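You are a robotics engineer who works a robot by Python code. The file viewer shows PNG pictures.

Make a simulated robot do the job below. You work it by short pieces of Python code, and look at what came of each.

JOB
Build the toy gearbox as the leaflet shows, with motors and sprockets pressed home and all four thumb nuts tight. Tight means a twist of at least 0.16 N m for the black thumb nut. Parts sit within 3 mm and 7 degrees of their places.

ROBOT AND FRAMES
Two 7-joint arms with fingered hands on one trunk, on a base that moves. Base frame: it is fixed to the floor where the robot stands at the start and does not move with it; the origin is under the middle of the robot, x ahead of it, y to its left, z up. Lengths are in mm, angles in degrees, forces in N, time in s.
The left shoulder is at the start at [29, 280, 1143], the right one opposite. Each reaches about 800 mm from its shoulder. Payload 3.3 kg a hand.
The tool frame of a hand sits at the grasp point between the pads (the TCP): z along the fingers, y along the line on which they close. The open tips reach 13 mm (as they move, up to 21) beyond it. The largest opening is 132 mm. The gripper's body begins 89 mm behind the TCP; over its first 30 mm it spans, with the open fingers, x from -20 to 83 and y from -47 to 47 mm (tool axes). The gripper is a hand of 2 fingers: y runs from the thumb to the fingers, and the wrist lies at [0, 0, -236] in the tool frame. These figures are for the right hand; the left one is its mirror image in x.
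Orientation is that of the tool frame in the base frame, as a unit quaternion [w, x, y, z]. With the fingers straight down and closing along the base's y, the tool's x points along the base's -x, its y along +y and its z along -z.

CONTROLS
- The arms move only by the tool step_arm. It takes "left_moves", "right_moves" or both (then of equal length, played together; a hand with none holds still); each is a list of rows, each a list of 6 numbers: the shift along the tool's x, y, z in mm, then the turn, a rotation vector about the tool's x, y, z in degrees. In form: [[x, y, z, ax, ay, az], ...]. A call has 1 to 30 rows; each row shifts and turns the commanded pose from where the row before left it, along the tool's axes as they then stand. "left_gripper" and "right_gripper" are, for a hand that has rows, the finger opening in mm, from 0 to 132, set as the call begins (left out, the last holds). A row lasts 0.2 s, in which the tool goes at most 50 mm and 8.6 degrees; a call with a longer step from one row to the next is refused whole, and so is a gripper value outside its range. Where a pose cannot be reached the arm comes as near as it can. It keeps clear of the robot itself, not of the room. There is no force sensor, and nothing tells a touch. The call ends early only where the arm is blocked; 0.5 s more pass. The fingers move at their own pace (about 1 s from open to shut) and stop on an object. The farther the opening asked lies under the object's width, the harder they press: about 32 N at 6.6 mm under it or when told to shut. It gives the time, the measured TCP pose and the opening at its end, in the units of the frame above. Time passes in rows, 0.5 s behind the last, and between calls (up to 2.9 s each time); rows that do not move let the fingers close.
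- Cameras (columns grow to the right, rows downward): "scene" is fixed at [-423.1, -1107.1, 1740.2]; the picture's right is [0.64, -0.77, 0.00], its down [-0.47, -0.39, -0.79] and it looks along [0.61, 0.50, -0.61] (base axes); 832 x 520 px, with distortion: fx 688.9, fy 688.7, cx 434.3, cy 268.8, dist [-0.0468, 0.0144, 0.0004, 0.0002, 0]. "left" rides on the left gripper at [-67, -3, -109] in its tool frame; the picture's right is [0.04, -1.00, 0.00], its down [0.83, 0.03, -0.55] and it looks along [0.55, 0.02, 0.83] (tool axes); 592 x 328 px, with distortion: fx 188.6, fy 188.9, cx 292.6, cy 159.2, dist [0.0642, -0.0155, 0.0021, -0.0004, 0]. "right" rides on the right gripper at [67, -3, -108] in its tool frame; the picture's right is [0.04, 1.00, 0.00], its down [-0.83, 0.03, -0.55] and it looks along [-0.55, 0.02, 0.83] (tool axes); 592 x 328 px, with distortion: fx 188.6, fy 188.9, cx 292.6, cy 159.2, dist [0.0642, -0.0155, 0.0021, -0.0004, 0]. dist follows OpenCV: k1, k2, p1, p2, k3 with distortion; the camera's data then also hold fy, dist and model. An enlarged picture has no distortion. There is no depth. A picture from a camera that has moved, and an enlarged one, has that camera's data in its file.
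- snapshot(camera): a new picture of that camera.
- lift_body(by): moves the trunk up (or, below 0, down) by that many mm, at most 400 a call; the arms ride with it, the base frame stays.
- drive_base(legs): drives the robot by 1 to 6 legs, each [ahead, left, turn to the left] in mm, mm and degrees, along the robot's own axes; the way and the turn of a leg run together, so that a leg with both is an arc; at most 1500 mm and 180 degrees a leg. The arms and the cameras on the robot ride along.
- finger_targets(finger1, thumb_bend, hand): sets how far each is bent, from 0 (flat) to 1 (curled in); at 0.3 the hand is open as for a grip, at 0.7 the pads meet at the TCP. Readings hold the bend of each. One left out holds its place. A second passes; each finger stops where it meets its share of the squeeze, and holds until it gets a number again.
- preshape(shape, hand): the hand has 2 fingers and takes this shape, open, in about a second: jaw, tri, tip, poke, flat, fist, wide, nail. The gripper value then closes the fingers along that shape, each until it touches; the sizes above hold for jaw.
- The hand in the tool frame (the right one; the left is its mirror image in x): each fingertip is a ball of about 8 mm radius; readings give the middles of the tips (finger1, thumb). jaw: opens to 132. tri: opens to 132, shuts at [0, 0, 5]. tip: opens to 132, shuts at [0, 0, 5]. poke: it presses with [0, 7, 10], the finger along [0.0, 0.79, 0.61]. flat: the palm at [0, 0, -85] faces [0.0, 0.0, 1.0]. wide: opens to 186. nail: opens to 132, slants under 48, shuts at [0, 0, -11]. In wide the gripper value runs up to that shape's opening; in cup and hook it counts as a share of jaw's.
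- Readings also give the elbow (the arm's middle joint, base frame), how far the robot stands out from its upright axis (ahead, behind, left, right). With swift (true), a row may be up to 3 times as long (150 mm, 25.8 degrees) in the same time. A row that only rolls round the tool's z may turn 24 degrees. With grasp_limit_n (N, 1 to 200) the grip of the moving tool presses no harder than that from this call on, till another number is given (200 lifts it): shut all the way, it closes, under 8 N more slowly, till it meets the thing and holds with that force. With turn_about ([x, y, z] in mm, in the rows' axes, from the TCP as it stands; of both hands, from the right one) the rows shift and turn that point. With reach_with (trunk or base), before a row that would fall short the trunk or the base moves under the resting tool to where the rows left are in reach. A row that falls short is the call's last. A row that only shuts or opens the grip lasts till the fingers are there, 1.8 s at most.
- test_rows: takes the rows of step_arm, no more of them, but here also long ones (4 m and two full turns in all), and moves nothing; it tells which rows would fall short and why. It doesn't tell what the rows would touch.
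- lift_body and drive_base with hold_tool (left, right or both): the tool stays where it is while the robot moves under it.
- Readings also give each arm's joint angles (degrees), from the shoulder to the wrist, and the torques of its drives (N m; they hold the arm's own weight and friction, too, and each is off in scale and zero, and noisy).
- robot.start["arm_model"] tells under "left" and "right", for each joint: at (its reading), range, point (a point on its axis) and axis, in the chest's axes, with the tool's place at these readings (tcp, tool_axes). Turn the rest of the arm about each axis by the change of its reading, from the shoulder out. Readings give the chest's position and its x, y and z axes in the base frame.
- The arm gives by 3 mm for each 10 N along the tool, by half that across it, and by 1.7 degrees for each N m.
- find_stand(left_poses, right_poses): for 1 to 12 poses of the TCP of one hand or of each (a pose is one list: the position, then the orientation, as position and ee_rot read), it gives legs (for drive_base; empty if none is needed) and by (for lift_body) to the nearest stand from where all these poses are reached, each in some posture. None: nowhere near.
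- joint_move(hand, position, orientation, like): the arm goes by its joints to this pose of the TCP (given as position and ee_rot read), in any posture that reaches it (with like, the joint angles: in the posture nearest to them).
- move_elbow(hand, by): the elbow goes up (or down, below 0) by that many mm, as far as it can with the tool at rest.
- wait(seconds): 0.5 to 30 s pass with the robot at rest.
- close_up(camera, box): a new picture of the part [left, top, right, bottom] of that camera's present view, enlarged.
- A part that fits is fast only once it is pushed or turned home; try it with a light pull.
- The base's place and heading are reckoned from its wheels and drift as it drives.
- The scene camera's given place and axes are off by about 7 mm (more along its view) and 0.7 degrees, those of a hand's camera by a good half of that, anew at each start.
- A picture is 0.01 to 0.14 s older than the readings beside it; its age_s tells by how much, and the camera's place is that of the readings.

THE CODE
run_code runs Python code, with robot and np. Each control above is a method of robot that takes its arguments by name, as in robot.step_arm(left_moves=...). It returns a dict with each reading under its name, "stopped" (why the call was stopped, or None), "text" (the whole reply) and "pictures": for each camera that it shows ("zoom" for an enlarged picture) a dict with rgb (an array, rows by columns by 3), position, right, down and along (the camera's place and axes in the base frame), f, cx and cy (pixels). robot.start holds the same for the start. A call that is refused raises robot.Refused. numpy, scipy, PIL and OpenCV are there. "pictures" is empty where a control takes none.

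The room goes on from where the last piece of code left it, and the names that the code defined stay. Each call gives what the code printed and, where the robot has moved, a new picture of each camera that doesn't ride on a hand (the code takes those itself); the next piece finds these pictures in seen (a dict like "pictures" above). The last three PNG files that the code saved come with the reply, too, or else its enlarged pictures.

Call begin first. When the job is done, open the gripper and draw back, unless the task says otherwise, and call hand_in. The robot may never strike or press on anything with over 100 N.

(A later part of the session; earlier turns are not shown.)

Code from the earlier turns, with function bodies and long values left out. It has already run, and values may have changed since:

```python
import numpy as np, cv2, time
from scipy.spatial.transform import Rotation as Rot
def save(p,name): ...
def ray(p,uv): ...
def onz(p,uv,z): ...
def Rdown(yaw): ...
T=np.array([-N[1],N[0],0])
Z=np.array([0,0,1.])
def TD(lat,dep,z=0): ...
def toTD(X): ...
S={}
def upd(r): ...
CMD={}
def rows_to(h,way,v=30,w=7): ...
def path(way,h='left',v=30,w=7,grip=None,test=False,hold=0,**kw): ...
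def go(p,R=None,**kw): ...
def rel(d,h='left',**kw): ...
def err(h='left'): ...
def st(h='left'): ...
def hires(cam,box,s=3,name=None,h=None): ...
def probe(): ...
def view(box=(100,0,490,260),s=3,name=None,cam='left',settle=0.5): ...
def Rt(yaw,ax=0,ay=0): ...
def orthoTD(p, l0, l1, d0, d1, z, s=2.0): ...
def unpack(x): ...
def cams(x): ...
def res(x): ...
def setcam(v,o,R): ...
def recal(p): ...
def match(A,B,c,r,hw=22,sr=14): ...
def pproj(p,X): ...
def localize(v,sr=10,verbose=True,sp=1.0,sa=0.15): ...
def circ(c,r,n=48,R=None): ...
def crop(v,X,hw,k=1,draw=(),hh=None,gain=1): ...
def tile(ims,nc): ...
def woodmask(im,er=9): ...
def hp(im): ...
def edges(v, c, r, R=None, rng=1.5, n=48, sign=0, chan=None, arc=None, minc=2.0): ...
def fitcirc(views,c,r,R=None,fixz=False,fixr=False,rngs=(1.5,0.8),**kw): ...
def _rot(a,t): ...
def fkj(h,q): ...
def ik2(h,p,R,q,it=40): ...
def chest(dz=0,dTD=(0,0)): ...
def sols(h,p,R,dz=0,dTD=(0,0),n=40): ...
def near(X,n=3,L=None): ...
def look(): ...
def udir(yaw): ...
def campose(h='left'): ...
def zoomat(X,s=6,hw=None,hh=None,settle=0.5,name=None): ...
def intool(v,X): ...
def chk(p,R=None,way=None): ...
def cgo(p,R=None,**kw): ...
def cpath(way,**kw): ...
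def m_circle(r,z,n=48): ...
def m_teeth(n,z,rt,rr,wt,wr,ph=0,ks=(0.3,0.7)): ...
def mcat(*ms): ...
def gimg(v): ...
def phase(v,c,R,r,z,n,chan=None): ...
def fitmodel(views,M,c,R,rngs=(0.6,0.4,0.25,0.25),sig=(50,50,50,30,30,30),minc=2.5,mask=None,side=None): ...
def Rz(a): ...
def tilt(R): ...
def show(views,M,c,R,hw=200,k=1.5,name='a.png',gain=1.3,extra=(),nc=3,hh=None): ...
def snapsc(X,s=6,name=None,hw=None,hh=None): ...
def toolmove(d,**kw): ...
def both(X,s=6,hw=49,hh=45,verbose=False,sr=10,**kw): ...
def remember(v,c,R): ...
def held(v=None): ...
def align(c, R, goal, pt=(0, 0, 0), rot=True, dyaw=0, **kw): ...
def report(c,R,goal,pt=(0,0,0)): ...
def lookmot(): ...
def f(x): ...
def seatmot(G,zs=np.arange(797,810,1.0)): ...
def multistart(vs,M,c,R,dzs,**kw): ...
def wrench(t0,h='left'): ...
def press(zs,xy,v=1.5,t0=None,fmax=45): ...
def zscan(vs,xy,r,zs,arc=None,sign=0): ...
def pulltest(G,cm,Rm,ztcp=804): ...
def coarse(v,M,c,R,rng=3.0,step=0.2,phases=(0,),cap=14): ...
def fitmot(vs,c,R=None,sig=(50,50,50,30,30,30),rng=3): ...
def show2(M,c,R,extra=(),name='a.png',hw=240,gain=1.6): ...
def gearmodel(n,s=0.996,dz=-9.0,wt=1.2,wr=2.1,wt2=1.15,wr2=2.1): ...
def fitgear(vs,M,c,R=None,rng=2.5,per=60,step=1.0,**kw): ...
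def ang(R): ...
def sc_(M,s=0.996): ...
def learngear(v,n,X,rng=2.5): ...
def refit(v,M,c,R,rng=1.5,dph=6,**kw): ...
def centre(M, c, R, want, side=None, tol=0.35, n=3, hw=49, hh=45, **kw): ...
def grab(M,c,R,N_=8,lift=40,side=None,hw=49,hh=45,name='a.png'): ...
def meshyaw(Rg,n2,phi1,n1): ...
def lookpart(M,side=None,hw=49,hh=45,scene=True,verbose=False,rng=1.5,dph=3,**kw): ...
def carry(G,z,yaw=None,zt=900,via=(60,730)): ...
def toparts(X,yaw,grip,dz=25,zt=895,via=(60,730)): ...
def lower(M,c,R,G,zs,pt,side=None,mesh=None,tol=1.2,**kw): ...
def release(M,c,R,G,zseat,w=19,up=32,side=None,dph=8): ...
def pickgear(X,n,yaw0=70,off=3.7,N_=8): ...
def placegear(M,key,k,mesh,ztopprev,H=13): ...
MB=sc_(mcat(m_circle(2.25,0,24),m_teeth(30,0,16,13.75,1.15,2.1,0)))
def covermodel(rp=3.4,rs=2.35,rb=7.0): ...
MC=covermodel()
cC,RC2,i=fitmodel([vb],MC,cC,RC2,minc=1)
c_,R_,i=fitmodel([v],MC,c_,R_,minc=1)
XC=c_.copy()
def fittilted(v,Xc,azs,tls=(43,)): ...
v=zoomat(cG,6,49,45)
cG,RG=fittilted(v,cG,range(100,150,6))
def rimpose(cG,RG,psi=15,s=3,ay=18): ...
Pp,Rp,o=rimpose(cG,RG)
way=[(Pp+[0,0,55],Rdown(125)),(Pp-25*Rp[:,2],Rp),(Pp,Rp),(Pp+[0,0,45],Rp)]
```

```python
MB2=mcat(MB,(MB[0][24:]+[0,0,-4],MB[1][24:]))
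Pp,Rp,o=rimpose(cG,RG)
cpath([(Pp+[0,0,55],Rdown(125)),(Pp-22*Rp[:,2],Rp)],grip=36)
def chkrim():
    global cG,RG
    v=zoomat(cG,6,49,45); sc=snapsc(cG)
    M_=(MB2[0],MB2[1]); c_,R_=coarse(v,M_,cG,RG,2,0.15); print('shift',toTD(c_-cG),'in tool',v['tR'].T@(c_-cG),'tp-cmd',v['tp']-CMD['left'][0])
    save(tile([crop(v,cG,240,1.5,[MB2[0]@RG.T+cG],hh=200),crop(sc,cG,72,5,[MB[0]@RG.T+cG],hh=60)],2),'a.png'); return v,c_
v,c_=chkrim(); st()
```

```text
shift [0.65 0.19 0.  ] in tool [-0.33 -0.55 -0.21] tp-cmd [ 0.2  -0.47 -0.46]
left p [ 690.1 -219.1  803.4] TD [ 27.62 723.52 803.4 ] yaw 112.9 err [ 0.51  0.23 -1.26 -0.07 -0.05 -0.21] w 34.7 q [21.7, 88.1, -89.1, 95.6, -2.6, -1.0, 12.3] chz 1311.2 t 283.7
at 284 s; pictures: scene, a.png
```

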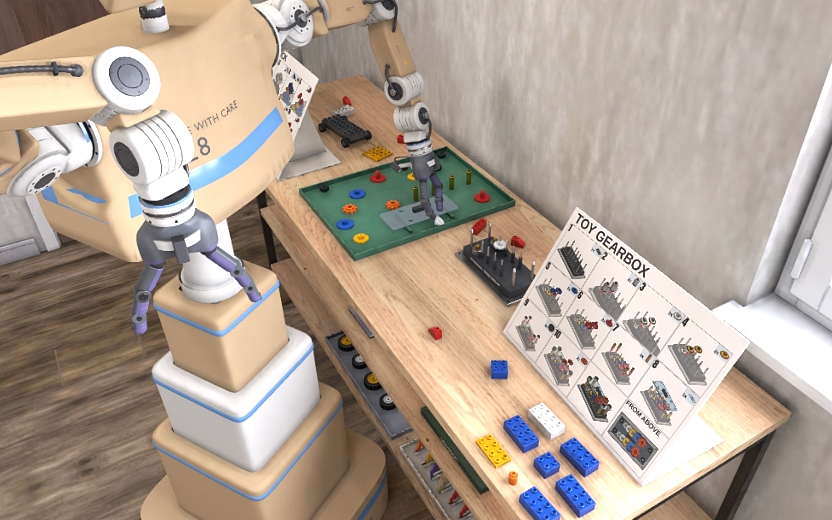

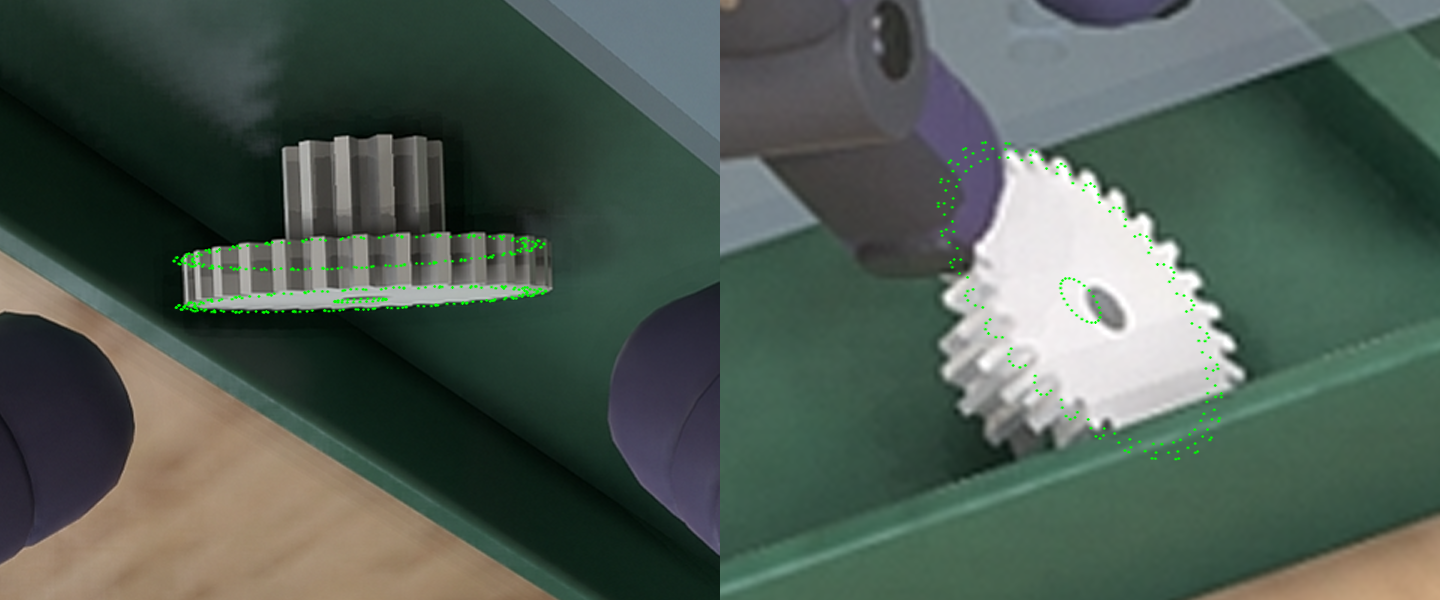

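```python
cG=c_; Pp,Rp,o=rimpose(cG,RG); off=v['tp']-CMD['left'][0]
cgo(Pp-off,Rp,v=3); v,c_=chkrim(); st(); print(S['left_fingertips'],'pinch centre in tool',intool(v,rimpose(c_,RG)[2]))
```

```text
shift [ 0.3 -0.8  0. ] in tool [-0.72  0.42 -0.16] tp-cmd [-0.22 -0.26  0.67]
left p [ 687.4 -226.   785.4] TD [ 20.21 723.32 785.4 ] yaw 112.8 err [-1.25 -0.05  0.88 -0.21  0.16 -0.31] w 36.9 q [21.4, 84.2, -89.0, 91.1, -2.4, 0.0, 12.1] chz 1313.2 t 286.2
[[0.2, 25.4, 3.5], [0.1, -26.6, 5.2]] pinch centre in tool [-0.73 -0.14  5.65]
at 286 s; pictures: scene, a.png
```

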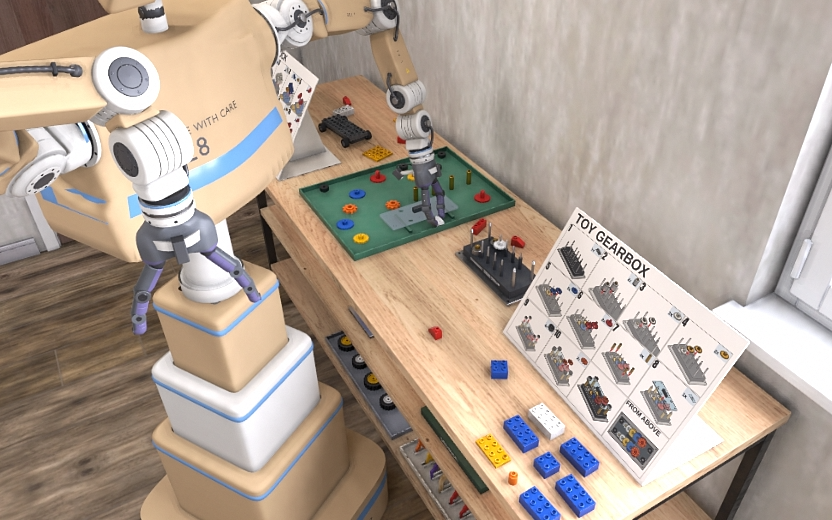

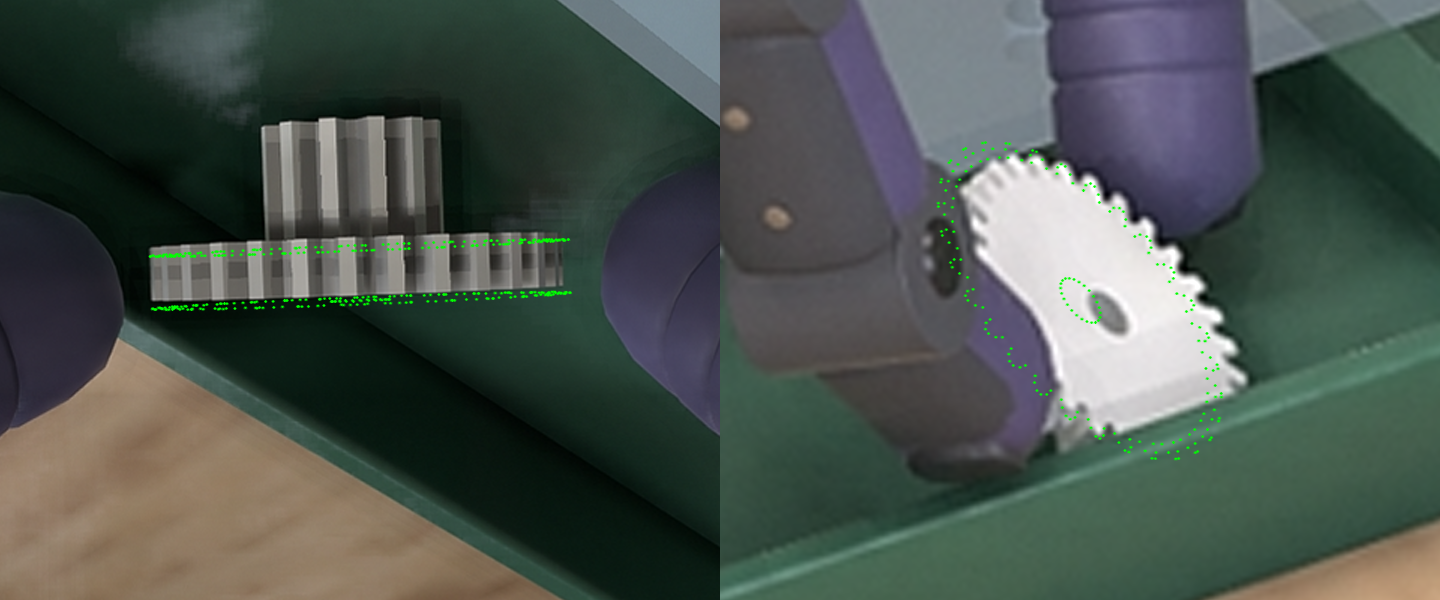

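```python
toolmove([-1.2,0,1.1],v=1)
def rimlook(name):
    v=zoomat(CMD['left'][0]+CMD['left'][1]@[0,0,5],6,49,27); print(S['left_grip_width'],S['left_fingertips']); return v['rgb']
a=rimlook(0)
toolmove([0,0,0],grip=0,grasp_limit_n=7); upd(robot.wait(seconds=1)); b=rimlook(0)
rel([0,0,5],v=2); c_=rimlook(0); upd(robot.wait(seconds=6)); d=rimlook(0)
save(tile([a,b,c_,d],2),'a.png'); snapsc(cG,name='b.png',hw=35,hh=22)
```

```text
35.8 [[-0.5, 25.5, 4.6], [0.1, -26.6, 5.2]]
27.3 [[0.6, 22.8, 4.2], [0.0, -18.2, 3.6]]
6.9 [[0.0, 10.2, 3.9], [-0.4, -9.3, 3.3]]
6.7 [[0.0, 10.2, 3.9], [0.5, -8.5, 3.0]]
at 298 s; pictures: scene, a.png, b.png
```

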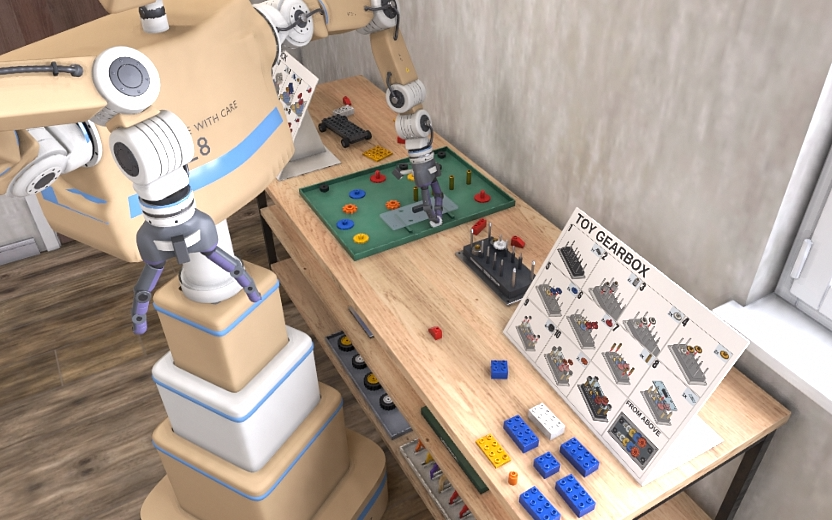

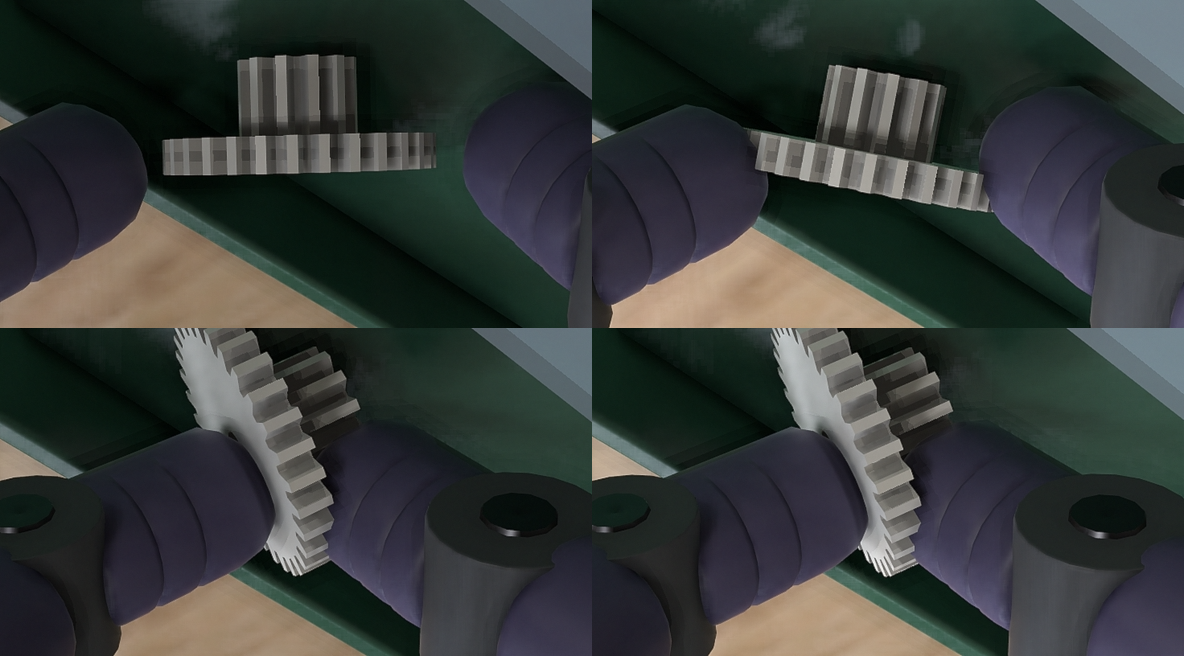

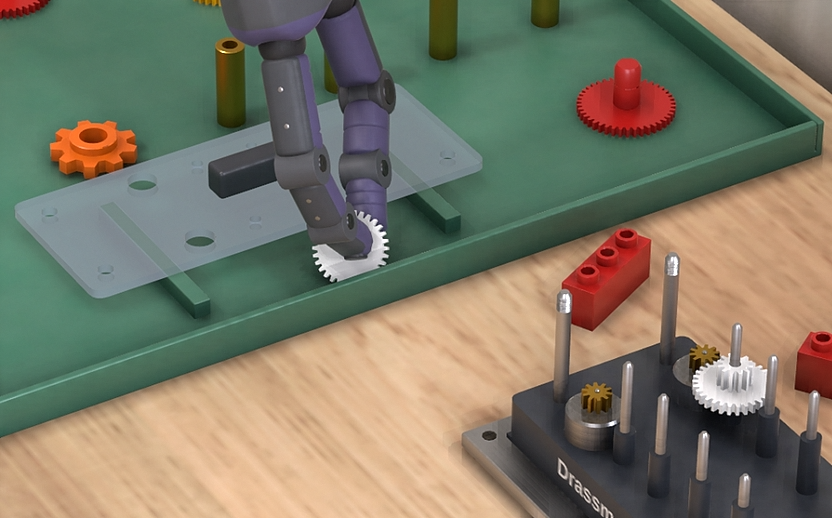

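```python
rel([0,0,8],v=2)
v=zoomat(CMD['left'][0]+CMD['left'][1]@[-5,0,10],6,49,50); print(S['left_grip_width'],S['left_fingertips'])
sc=snapsc(CMD['left'][0])
save(v,'a.png'); save(crop(sc,CMD['left'][0]+[0,0,-8],90,4,hh=80),'b.png'); print(v['rgb'].shape)
```

```text
6.2 [[0.0, 10.2, 3.9], [0.5, -8.5, 3.0]]
(599, 591, 3)
at 300 s; pictures: scene, a.png, b.png
```

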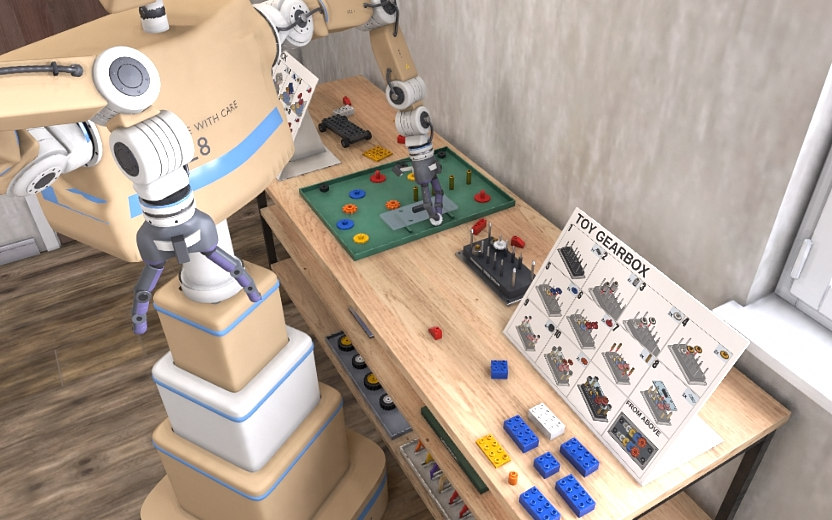

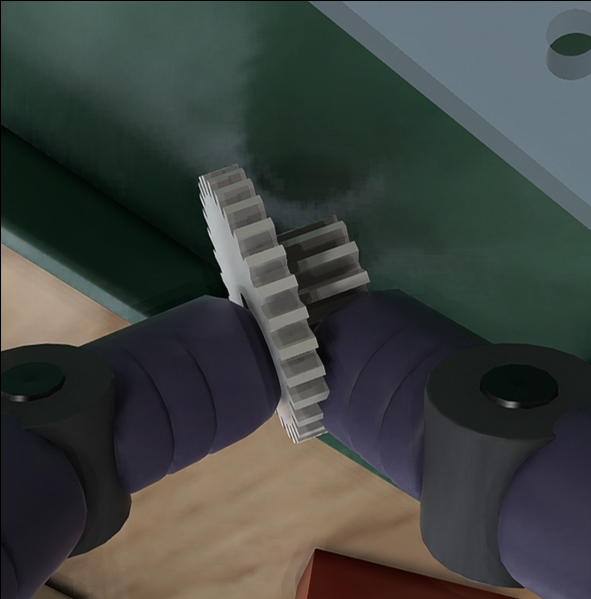

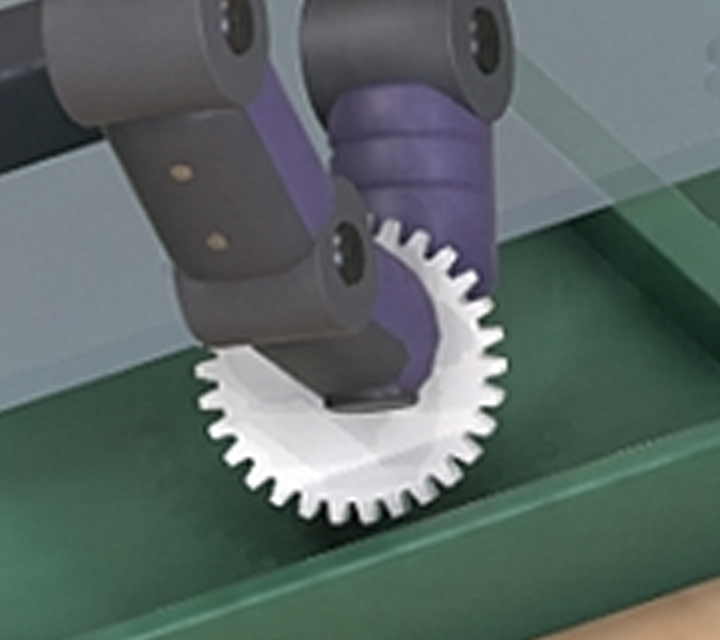

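```python
o_,d_=ray(v,(250,311)); c0=o_+d_*129/(d_@v['along'])
a1=ray(v,(203,178))[1]; a2=ray(v,(297,443))[1]; n0=np.cross(a1,a2); n0/=np.linalg.norm(n0); n0*=np.sign(n0@v['tR'][:,1]); ax=np.cross(n0,d_); ax/=np.linalg.norm(ax)
res_=[]
for a in np.arange(-14,15,2):
    n=Rot.from_rotvec(ax*np.radians(a)).apply(n0); R0=np.array([ax,np.cross(n,ax),n]).T
    c_,R_=coarse(v,MB,c0,R0,1,0.25,phases=np.arange(0,12,1.5))
    try: c_,R_,i=fitmodel([v],MB,c_,R_,rngs=(0.5,0.3,0.25)); res_.append((i['inl'],c_,R_)); print(a,i,intool(v,c_),v['tR'].T@R_[:,2])
    except Exception as e: pass
_,c_,R_=max(res_,key=lambda x:x[0]); remember(v,c_,R_); print('n world',toTD(R_[:,2]))
save(tile([crop(v,c_,200,1.6,[MB[0]@R_.T+c_],hh=200),crop(sc,CMD['left'][0]+[0,0,-8],90,4,[MB[0]@R_.T+c_],hh=80)],2),'a.png')
```

```text
-14 {'n': 102, 'inl': 47, 'med': 0.139} [-2.91  4.83 11.78] [ 0.15  0.93 -0.34]
-12 {'n': 124, 'inl': 51, 'med': 0.166} [-5.53  4.95  7.9 ] [ 0.16  0.93 -0.32]
-10 {'n': 154, 'inl': 80, 'med': 0.109} [-4.36  5.42 10.57] [ 0.2   0.93 -0.29]
-8 {'n': 178, 'inl': 93, 'med': 0.107} [-3.54  5.71 10.51] [ 0.2   0.94 -0.27]
-6 {'n': 168, 'inl': 78, 'med': 0.139} [-1.5   5.84 14.21] [ 0.2   0.94 -0.27]
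-4 {'n': 158, 'inl': 74, 'med': 0.131} [-0.77  6.26 15.77] [ 0.22  0.95 -0.24]
-2 {'n': 146, 'inl': 83, 'med': 0.108} [ 7.22  7.24 29.72] [ 0.23  0.95 -0.22]
0 {'n': 95, 'inl': 71, 'med': 0.029} [-18.62   7.32   2.37] [ 0.25  0.95 -0.17]
2 {'n': 142, 'inl': 72, 'med': 0.114} [ 5.52  7.05 27.33] [ 0.27  0.95 -0.14]
4 {'n': 147, 'inl': 74, 'med': 0.12} [-1.18  6.02 15.38] [ 0.28  0.95 -0.11]
6 {'n': 172, 'inl': 79, 'med': 0.131} [-2.38  5.5  13.22] [ 0.29  0.95 -0.07]
8 {'n': 177, 'inl': 89, 'med': 0.12} [-2.22  5.41 13.1 ] [ 0.3   0.95 -0.08]
10 {'n': 149, 'inl': 61, 'med': 0.147} [-3.65  5.11 11.01] [ 0.31  0.95 -0.05]
12 {'n': 114, 'inl': 43, 'med': 0.173} [-0.69  5.72 15.67] [ 0.33  0.94 -0.03]
14 {'n': 90, 'inl': 39, 'med': 0.143} [-4.91  6.32  7.7 ] [0.36 0.93 0.03]
n world [-0.64 -0.6   0.48]
at 300 s; pictures: a.png
```

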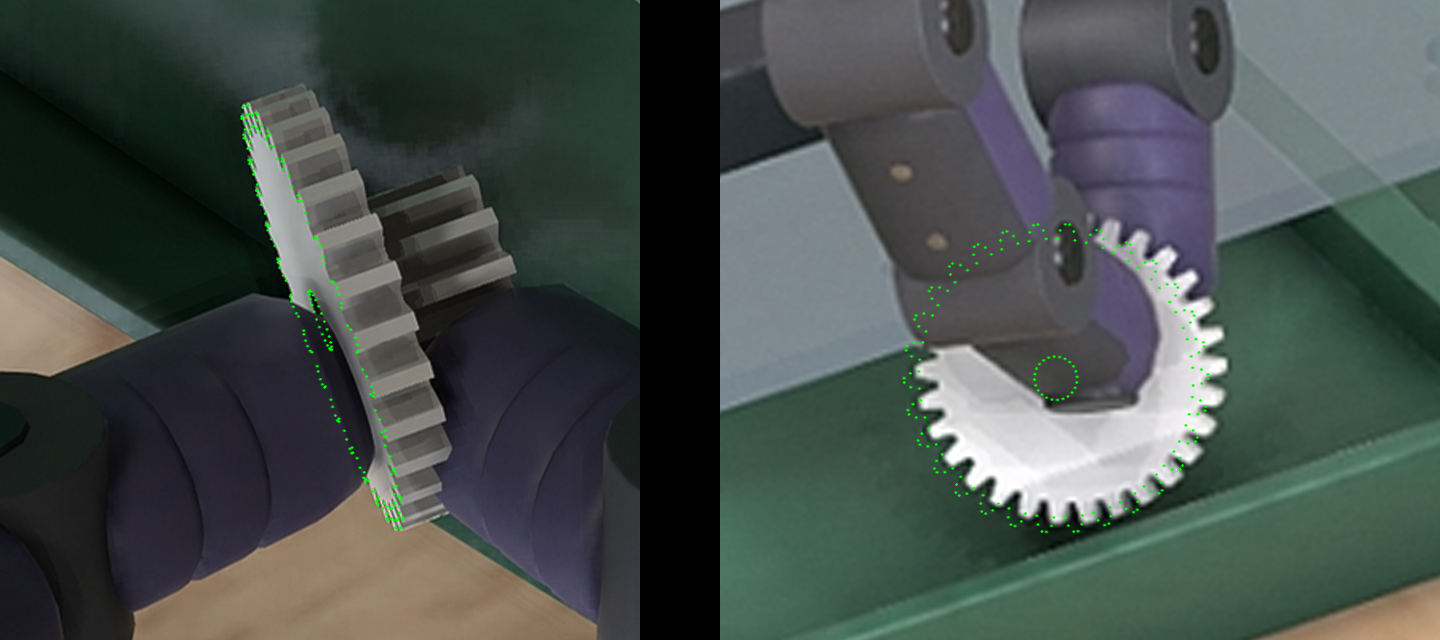

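```python
p,R=CMD['left']; yawL=45
RL=Rt(yawL,52,0); PL=TD(-110,610,761.5+24+8)
way=[(np.r_[p[:2],812],R),(TD(-45,650,812),Rdown(100)),(TD(-90,620,797),Rdown(yawL)),(PL,RL)]
print(path(way+[(PL-[0,0,9],RL),(PL-[0,0,9]-45*udir(yawL-90),RL)],test=True))
cpath(way,v=10,w=4); st()
def lowpt(c,R):
    n=R[:,2]; d=-Z+n*n[2]; d/=np.linalg.norm(d); return c+16*d
v=zoomat(held()[0],6,49,50); c_,R_=held(v); print(S['left_grip_width'],'low',toTD(lowpt(c_,R_)),'n',toTD(R_[:,2]))
sc=snapsc(c_); save(tile([crop(v,c_,200,1.6,[MB[0]@R_.T+c_],hh=200),crop(sc,c_,180,2,[MB[0]@R_.T+c_],hh=160)],2),'a.png')
```

```text
every row is in reach
left fingertips at the last pose, as now bent (base frame): [[502.0, -277.0, 773.0], [510.0, -284.0, 788.0]]
left p [ 536.  -309.7  793. ] TD [-109.83  609.22  793.  ] yaw 44.7 err [-0.68  0.43 -0.5  -0.16  0.19 -0.26] w 6.1 q [54.6, 29.9, -148.1, 104.6, 5.5, -97.2, -18.0] chz 1312.3 t 309.0
6.1 low [-110.76  624.82  768.97] n [ 0.16 -0.8  -0.58]
at 309 s; pictures: scene, a.png
```

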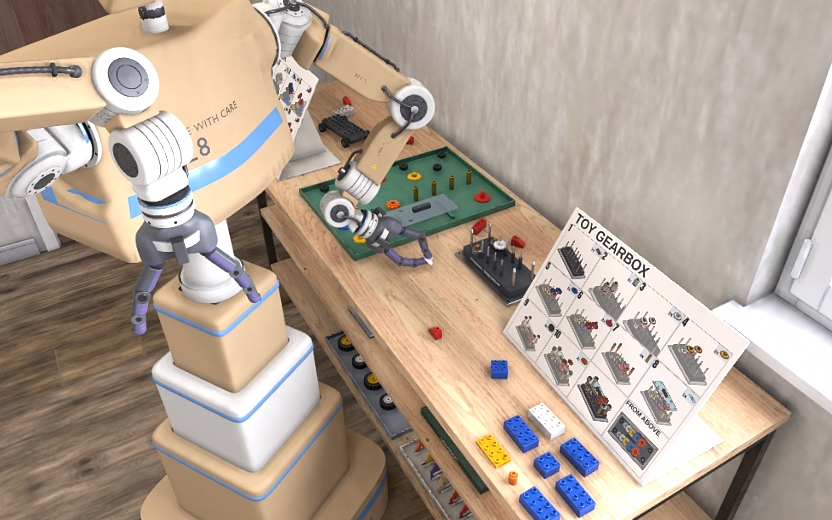

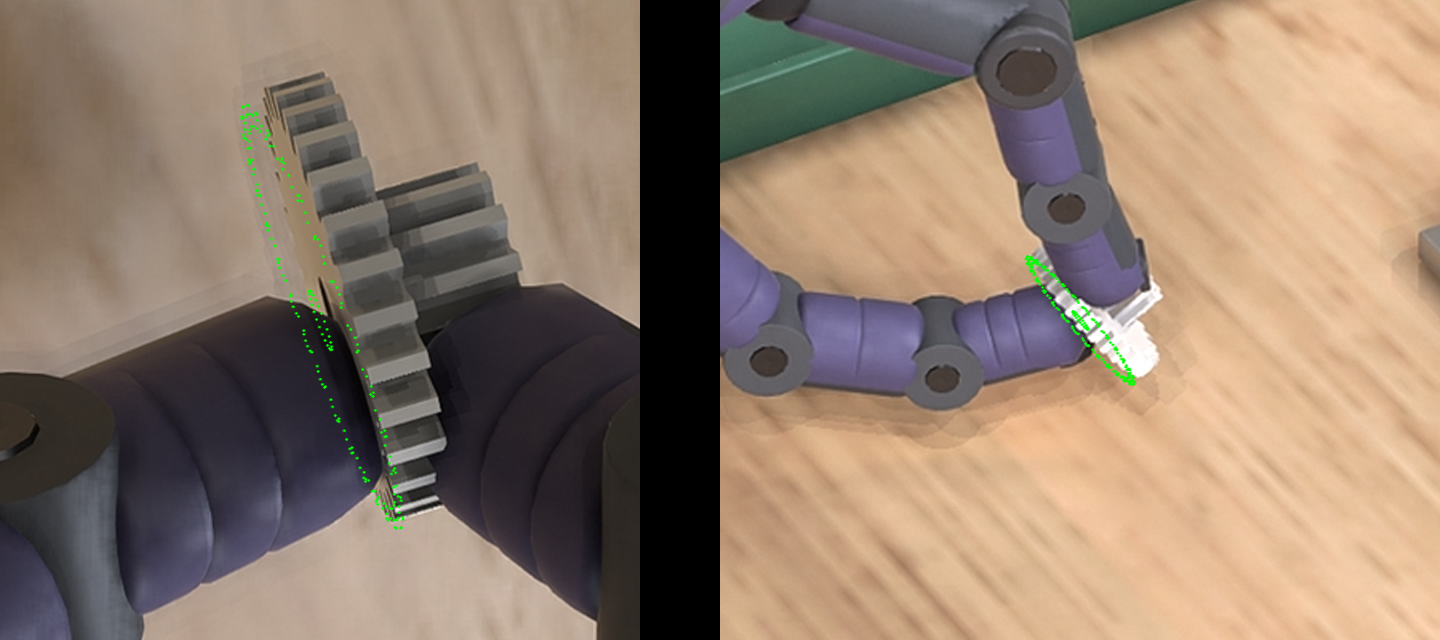

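```python
t0=list(S['left_joint torques']); rel([0,0,-6.3],v=1.5); upd(robot.wait(seconds=0.5)); print(wrench(t0),S['left_bend'],S['left_fingertips'])
upd(robot.finger_targets(thumb_bend=0.52,hand='left')); print(S['left_bend'],S['left_fingertips'])
v=zoomat(held()[0],6,49,50); sc=snapsc(c_); save(tile([crop(v,held(v)[0],280,1.15,hh=280),crop(sc,c_,180,2,hh=160)],2),'a.png')
```

```text
[-0.19 -0.15 -0.48] [0.7, 0.69] [[0.2, 9.4, 3.5], [0.5, -8.5, 3.0]]
[0.7, 0.6] [[0.2, 9.4, 3.5], [-0.2, -25.3, 4.9]]
at 313 s; pictures: scene, a.png
```

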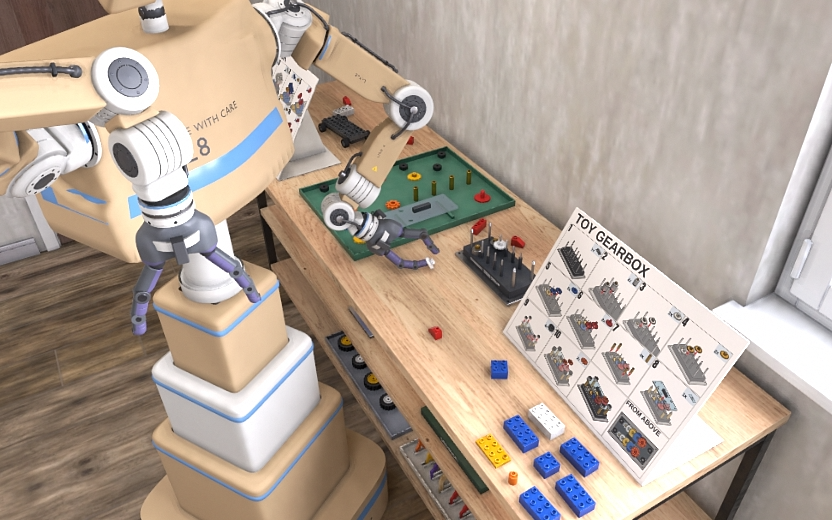

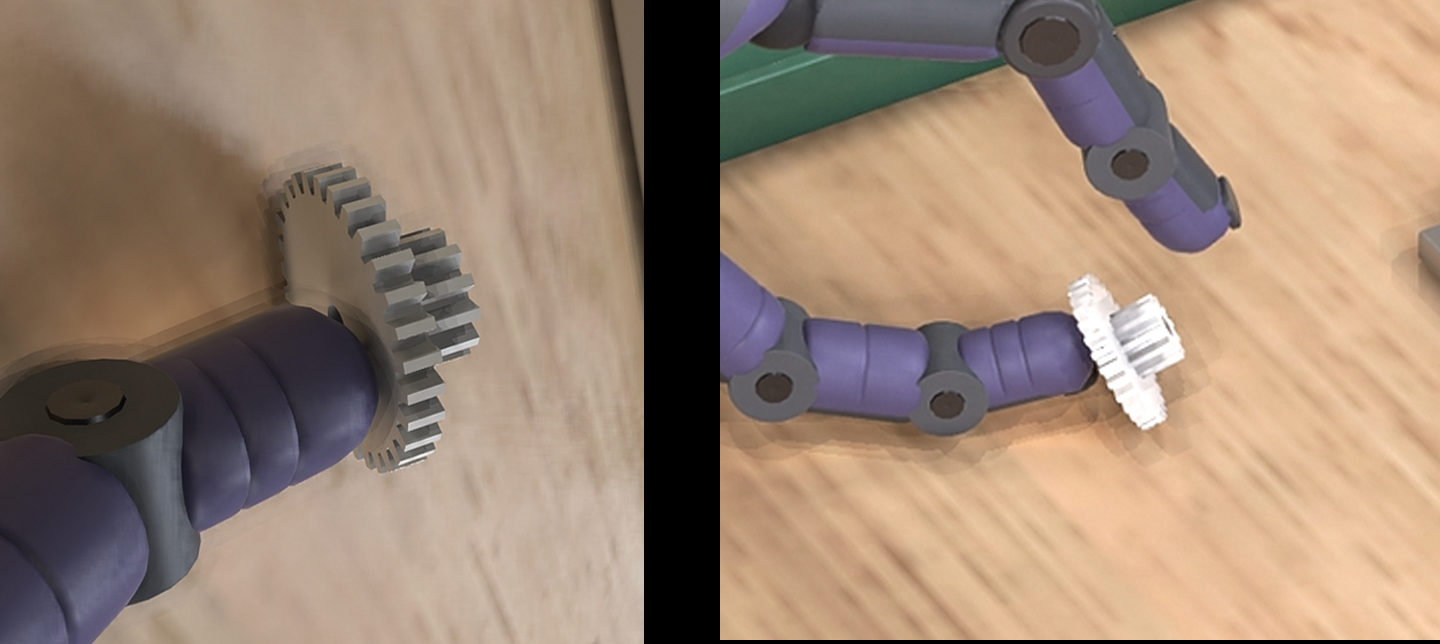

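```python
F=udir(yawL-90)
rel(-32*F,v=2); rel(-8*F+[0,0,30],v=6)
sc=snapsc(c_); save(sc,'a.png')
```

```text
at 318 s; pictures: scene, a.png
```

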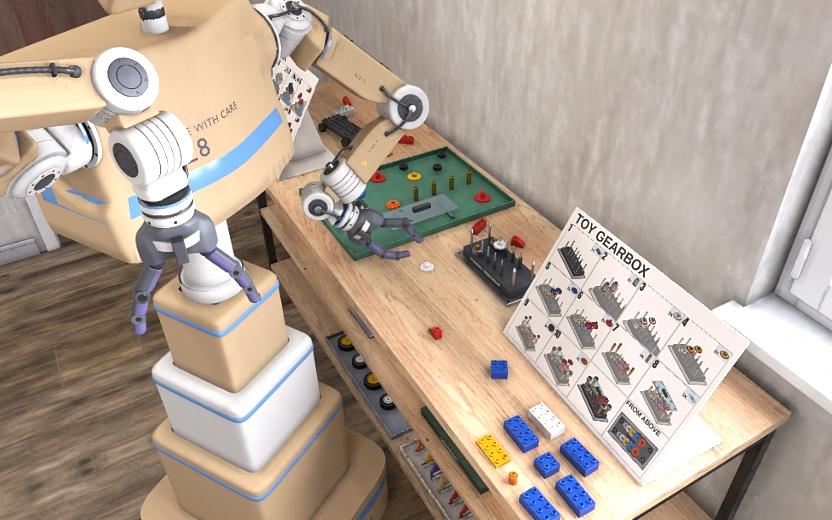

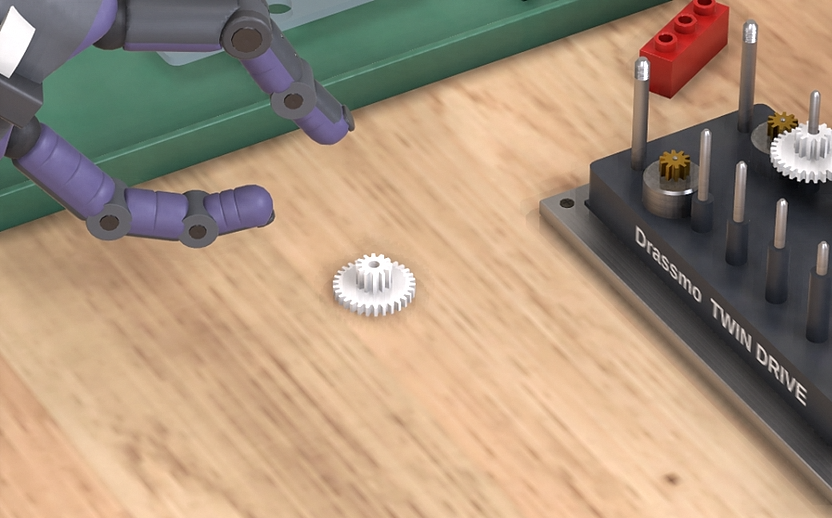

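```python
X=onz(sc,(374,264),774.5); print(toTD(X))
upd(robot.preshape(shape='jaw',hand='left')) if False else None
cpath([(CMD['left'][0]+[0,0,30],RL),(X+[0,0,70],Rdown(70))],grip=26); st(); print(toTD(S['left_elbow']))
cgo(X+[0,0,22],v=10)
v=zoomat(X,6,49,45); M,c,R,ph=learngear(v,30,X,rng=4)
yaw0=70; gap=ang(R)+ph+15; yaw=yaw0+((gap-yaw0+15)%30-15)
cgo(c+[0,0,12],Rdown(yaw),v=8,grip=19); cgo(c+[0,0,6.5],v=3)
v,c,R=centre(M,c,R,np.array([0,-0.3,5.8]),tol=0.45); a=crop(v,c,290,1,hh=170)
toolmove([0,0,0],grip=14); upd(robot.wait(seconds=0.5)); print(S['left_grip_width'],S['left_fingertips'])
v,c,R=centre(M,c,R,np.array([0,-0.3,3.2]),tol=0.45,n=2); b=crop(v,c,290,1,hh=170); print(S['left_grip_width'],S['left_fingertips'],tilt(R))
save(tile([a,b],2),'a.png'); sc=snapsc(c); save(crop(sc,c,80,5,hh=55),'b.png')
```

```text
[-111.98  615.65  774.5 ]
left p [ 542.6 -314.7  844.4] TD [-112.3   617.12  844.4 ] yaw 69.9 err [ 1.28 -0.8  -0.1  -0.09 -0.07 -0.11] w 25.3 q [-2.8, 18.4, -7.6, 110.1, 52.8, -112.4, -162.1] chz 1312.0 t 320.6
[  98.66  488.67 1033.1 ]
gear 30 [-111.79  614.84  774.47] [-0.01 -0.06] wheel ph 5.3 pinion rel 5.7 {'n': 275, 'inl': 270, 'med': 0.014}
 centre [-0.05 -0.45  6.62] {'n': 230, 'inl': 224, 'med': 0.016}
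 centre [0.12 0.26 5.48] {'n': 224, 'inl': 220, 'med': 0.014}
 centre [-0.32 -0.33  5.38] {'n': 226, 'inl': 218, 'med': 0.016}
13.4 [[-0.2, 15.1, 4.7], [-0.2, -16.0, 5.1]]
 centre [-0.49 -1.    5.32] {'n': 212, 'inl': 202, 'med': 0.019}
 centre [-0.24 -0.73  4.19] {'n': 209, 'inl': 197, 'med': 0.018}
13.8 [[-0.2, 15.1, 4.7], [-0.2, -16.0, 5.1]] [ 0.04 -0.04]
at 330 s; pictures: scene, a.png, b.png
```

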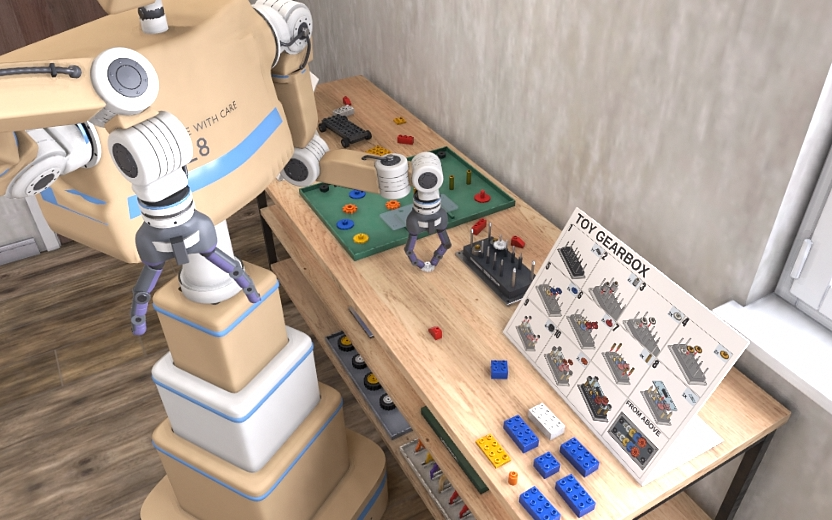

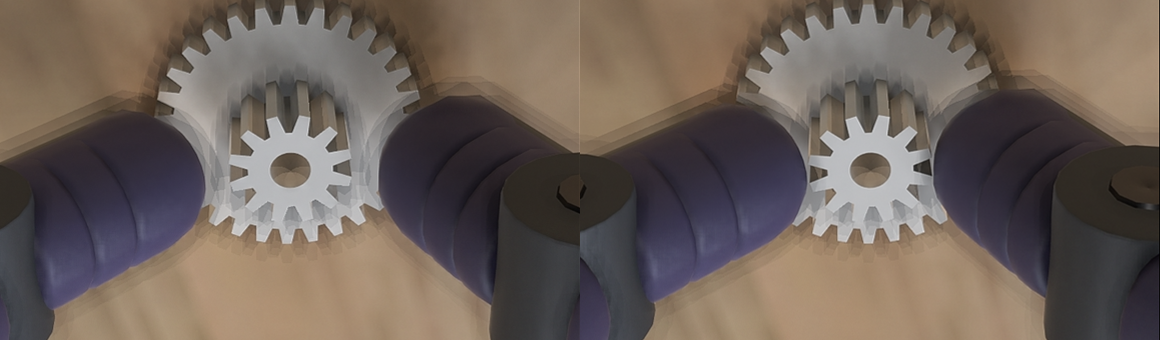

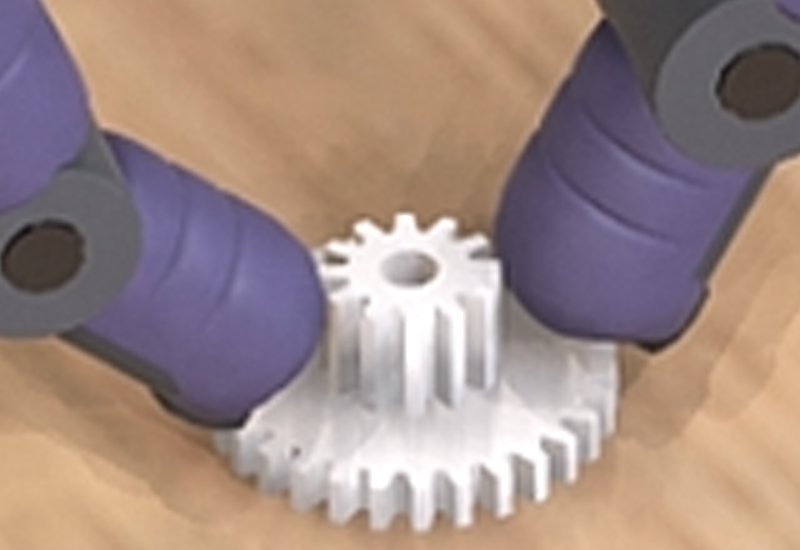

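```python
def peek(M,tag='',side=None,hw=49,hh=27):
    v=zoomat(held()[0]+[0,0,-3],6,hw,hh); c,R,i=refit(v,M,*held(v),side=side,dph=4); remember(v,c,R)
    print(tag,intool(v,c),'tilt',tilt(R),i['inl'],'w',S['left_grip_width'],S['left_fingertips'],'t',S['clock']); return v,c,R
remember(v,c,R)
toolmove([0,0,0],grip=0,grasp_limit_n=8); upd(robot.wait(seconds=1)); ims=[peek(M,'closed')[0]]
rel([0,0,4],v=2); ims.append(peek(M,'lifted')[0])
upd(robot.wait(seconds=8)); ims.append(peek(M,'8 s')[0])
p=CMD['left'][0].copy(); path([(p+TD(25,0),None),(p-TD(25,0),None),(p+TD(0,25),None),(p-TD(0,25),None),(p,None)],v=25); ims.append(peek(M,'shaken')[0])
save(tile(ims,2),'a.png')
```

```text
closed [ 0.14 -0.53  3.46] tilt [-0.57  2.98] 148 w 8.6 [[0.3, 10.5, 4.2], [0.4, -13.1, 5.2]] t 332.6
lifted [-0.11 -0.31  3.91] tilt [-0.93  2.56] 139 w 7.7 [[0.1, 10.7, 5.3], [0.1, -11.2, 5.9]] t 333.8
8 s [-0.15 -0.31  3.86] tilt [-0.96  2.55] 139 w 7.7 [[0.1, 10.7, 5.3], [0.1, -11.2, 5.9]] t 342.3
shaken [-0.09 -0.28  3.93] tilt [-0.49  2.44] 143 w 7.9 [[0.1, 10.7, 5.3], [0.1, -11.2, 5.9]] t 344.9
at 345 s; pictures: scene, a.png
```

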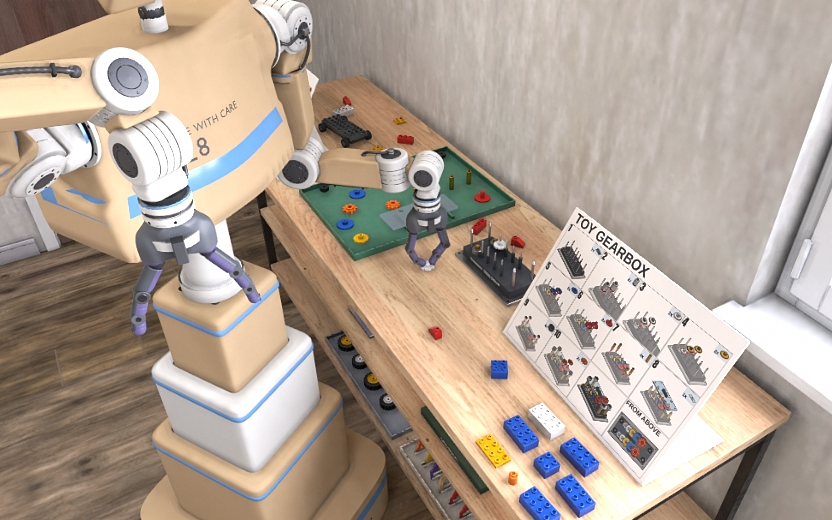

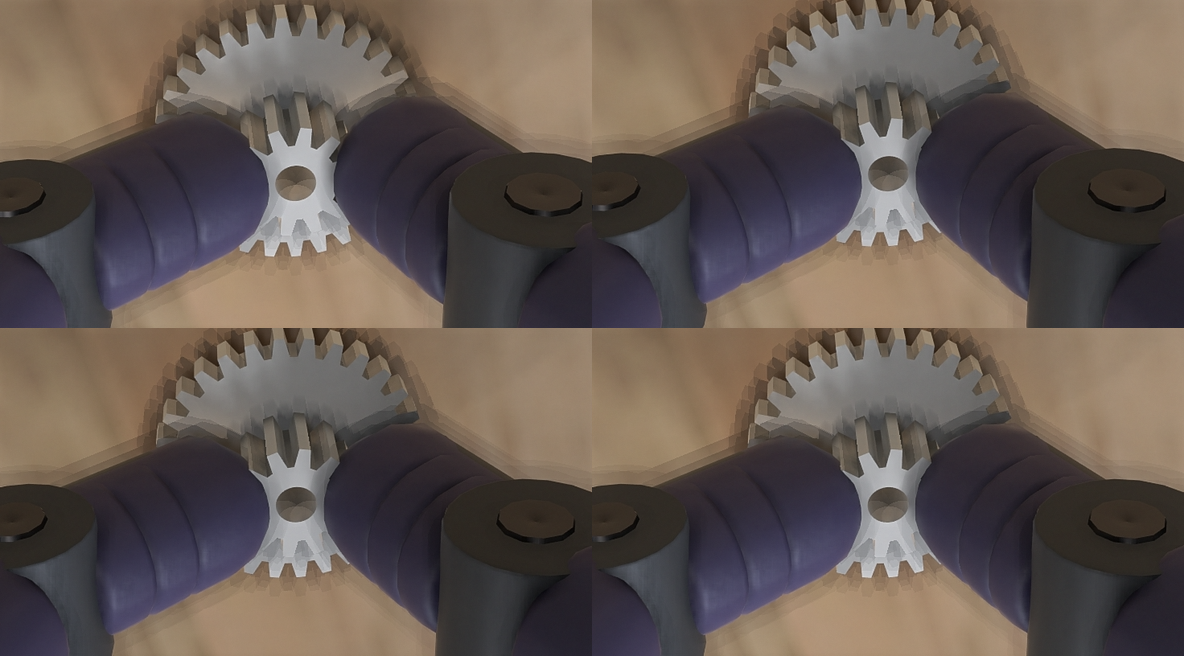

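```python
rel([0,0,-3.5],v=1.5); toolmove([0,0,0],grip=19); rel([0,0,12],v=4); cgo(CMD['left'][0]+[0,0,25],v=10)
upd(robot.move_elbow(hand='left',by=260)); st(); print(toTD(S['left_elbow']))
```

```text
left p [ 540.3 -314.   814.7] TD [-112.42  614.72  814.7 ] yaw 55.9 err [-0.81 -0.73 -1.14 -0.16  0.05 -0.09] w 17.0 q [4.5, -11.5, 43.0, 105.1, -47.6, -104.8, -131.1] chz 1312.2 t 350.2
[  10.19  391.71 1026.3 ]
at 350 s; pictures: scene
```

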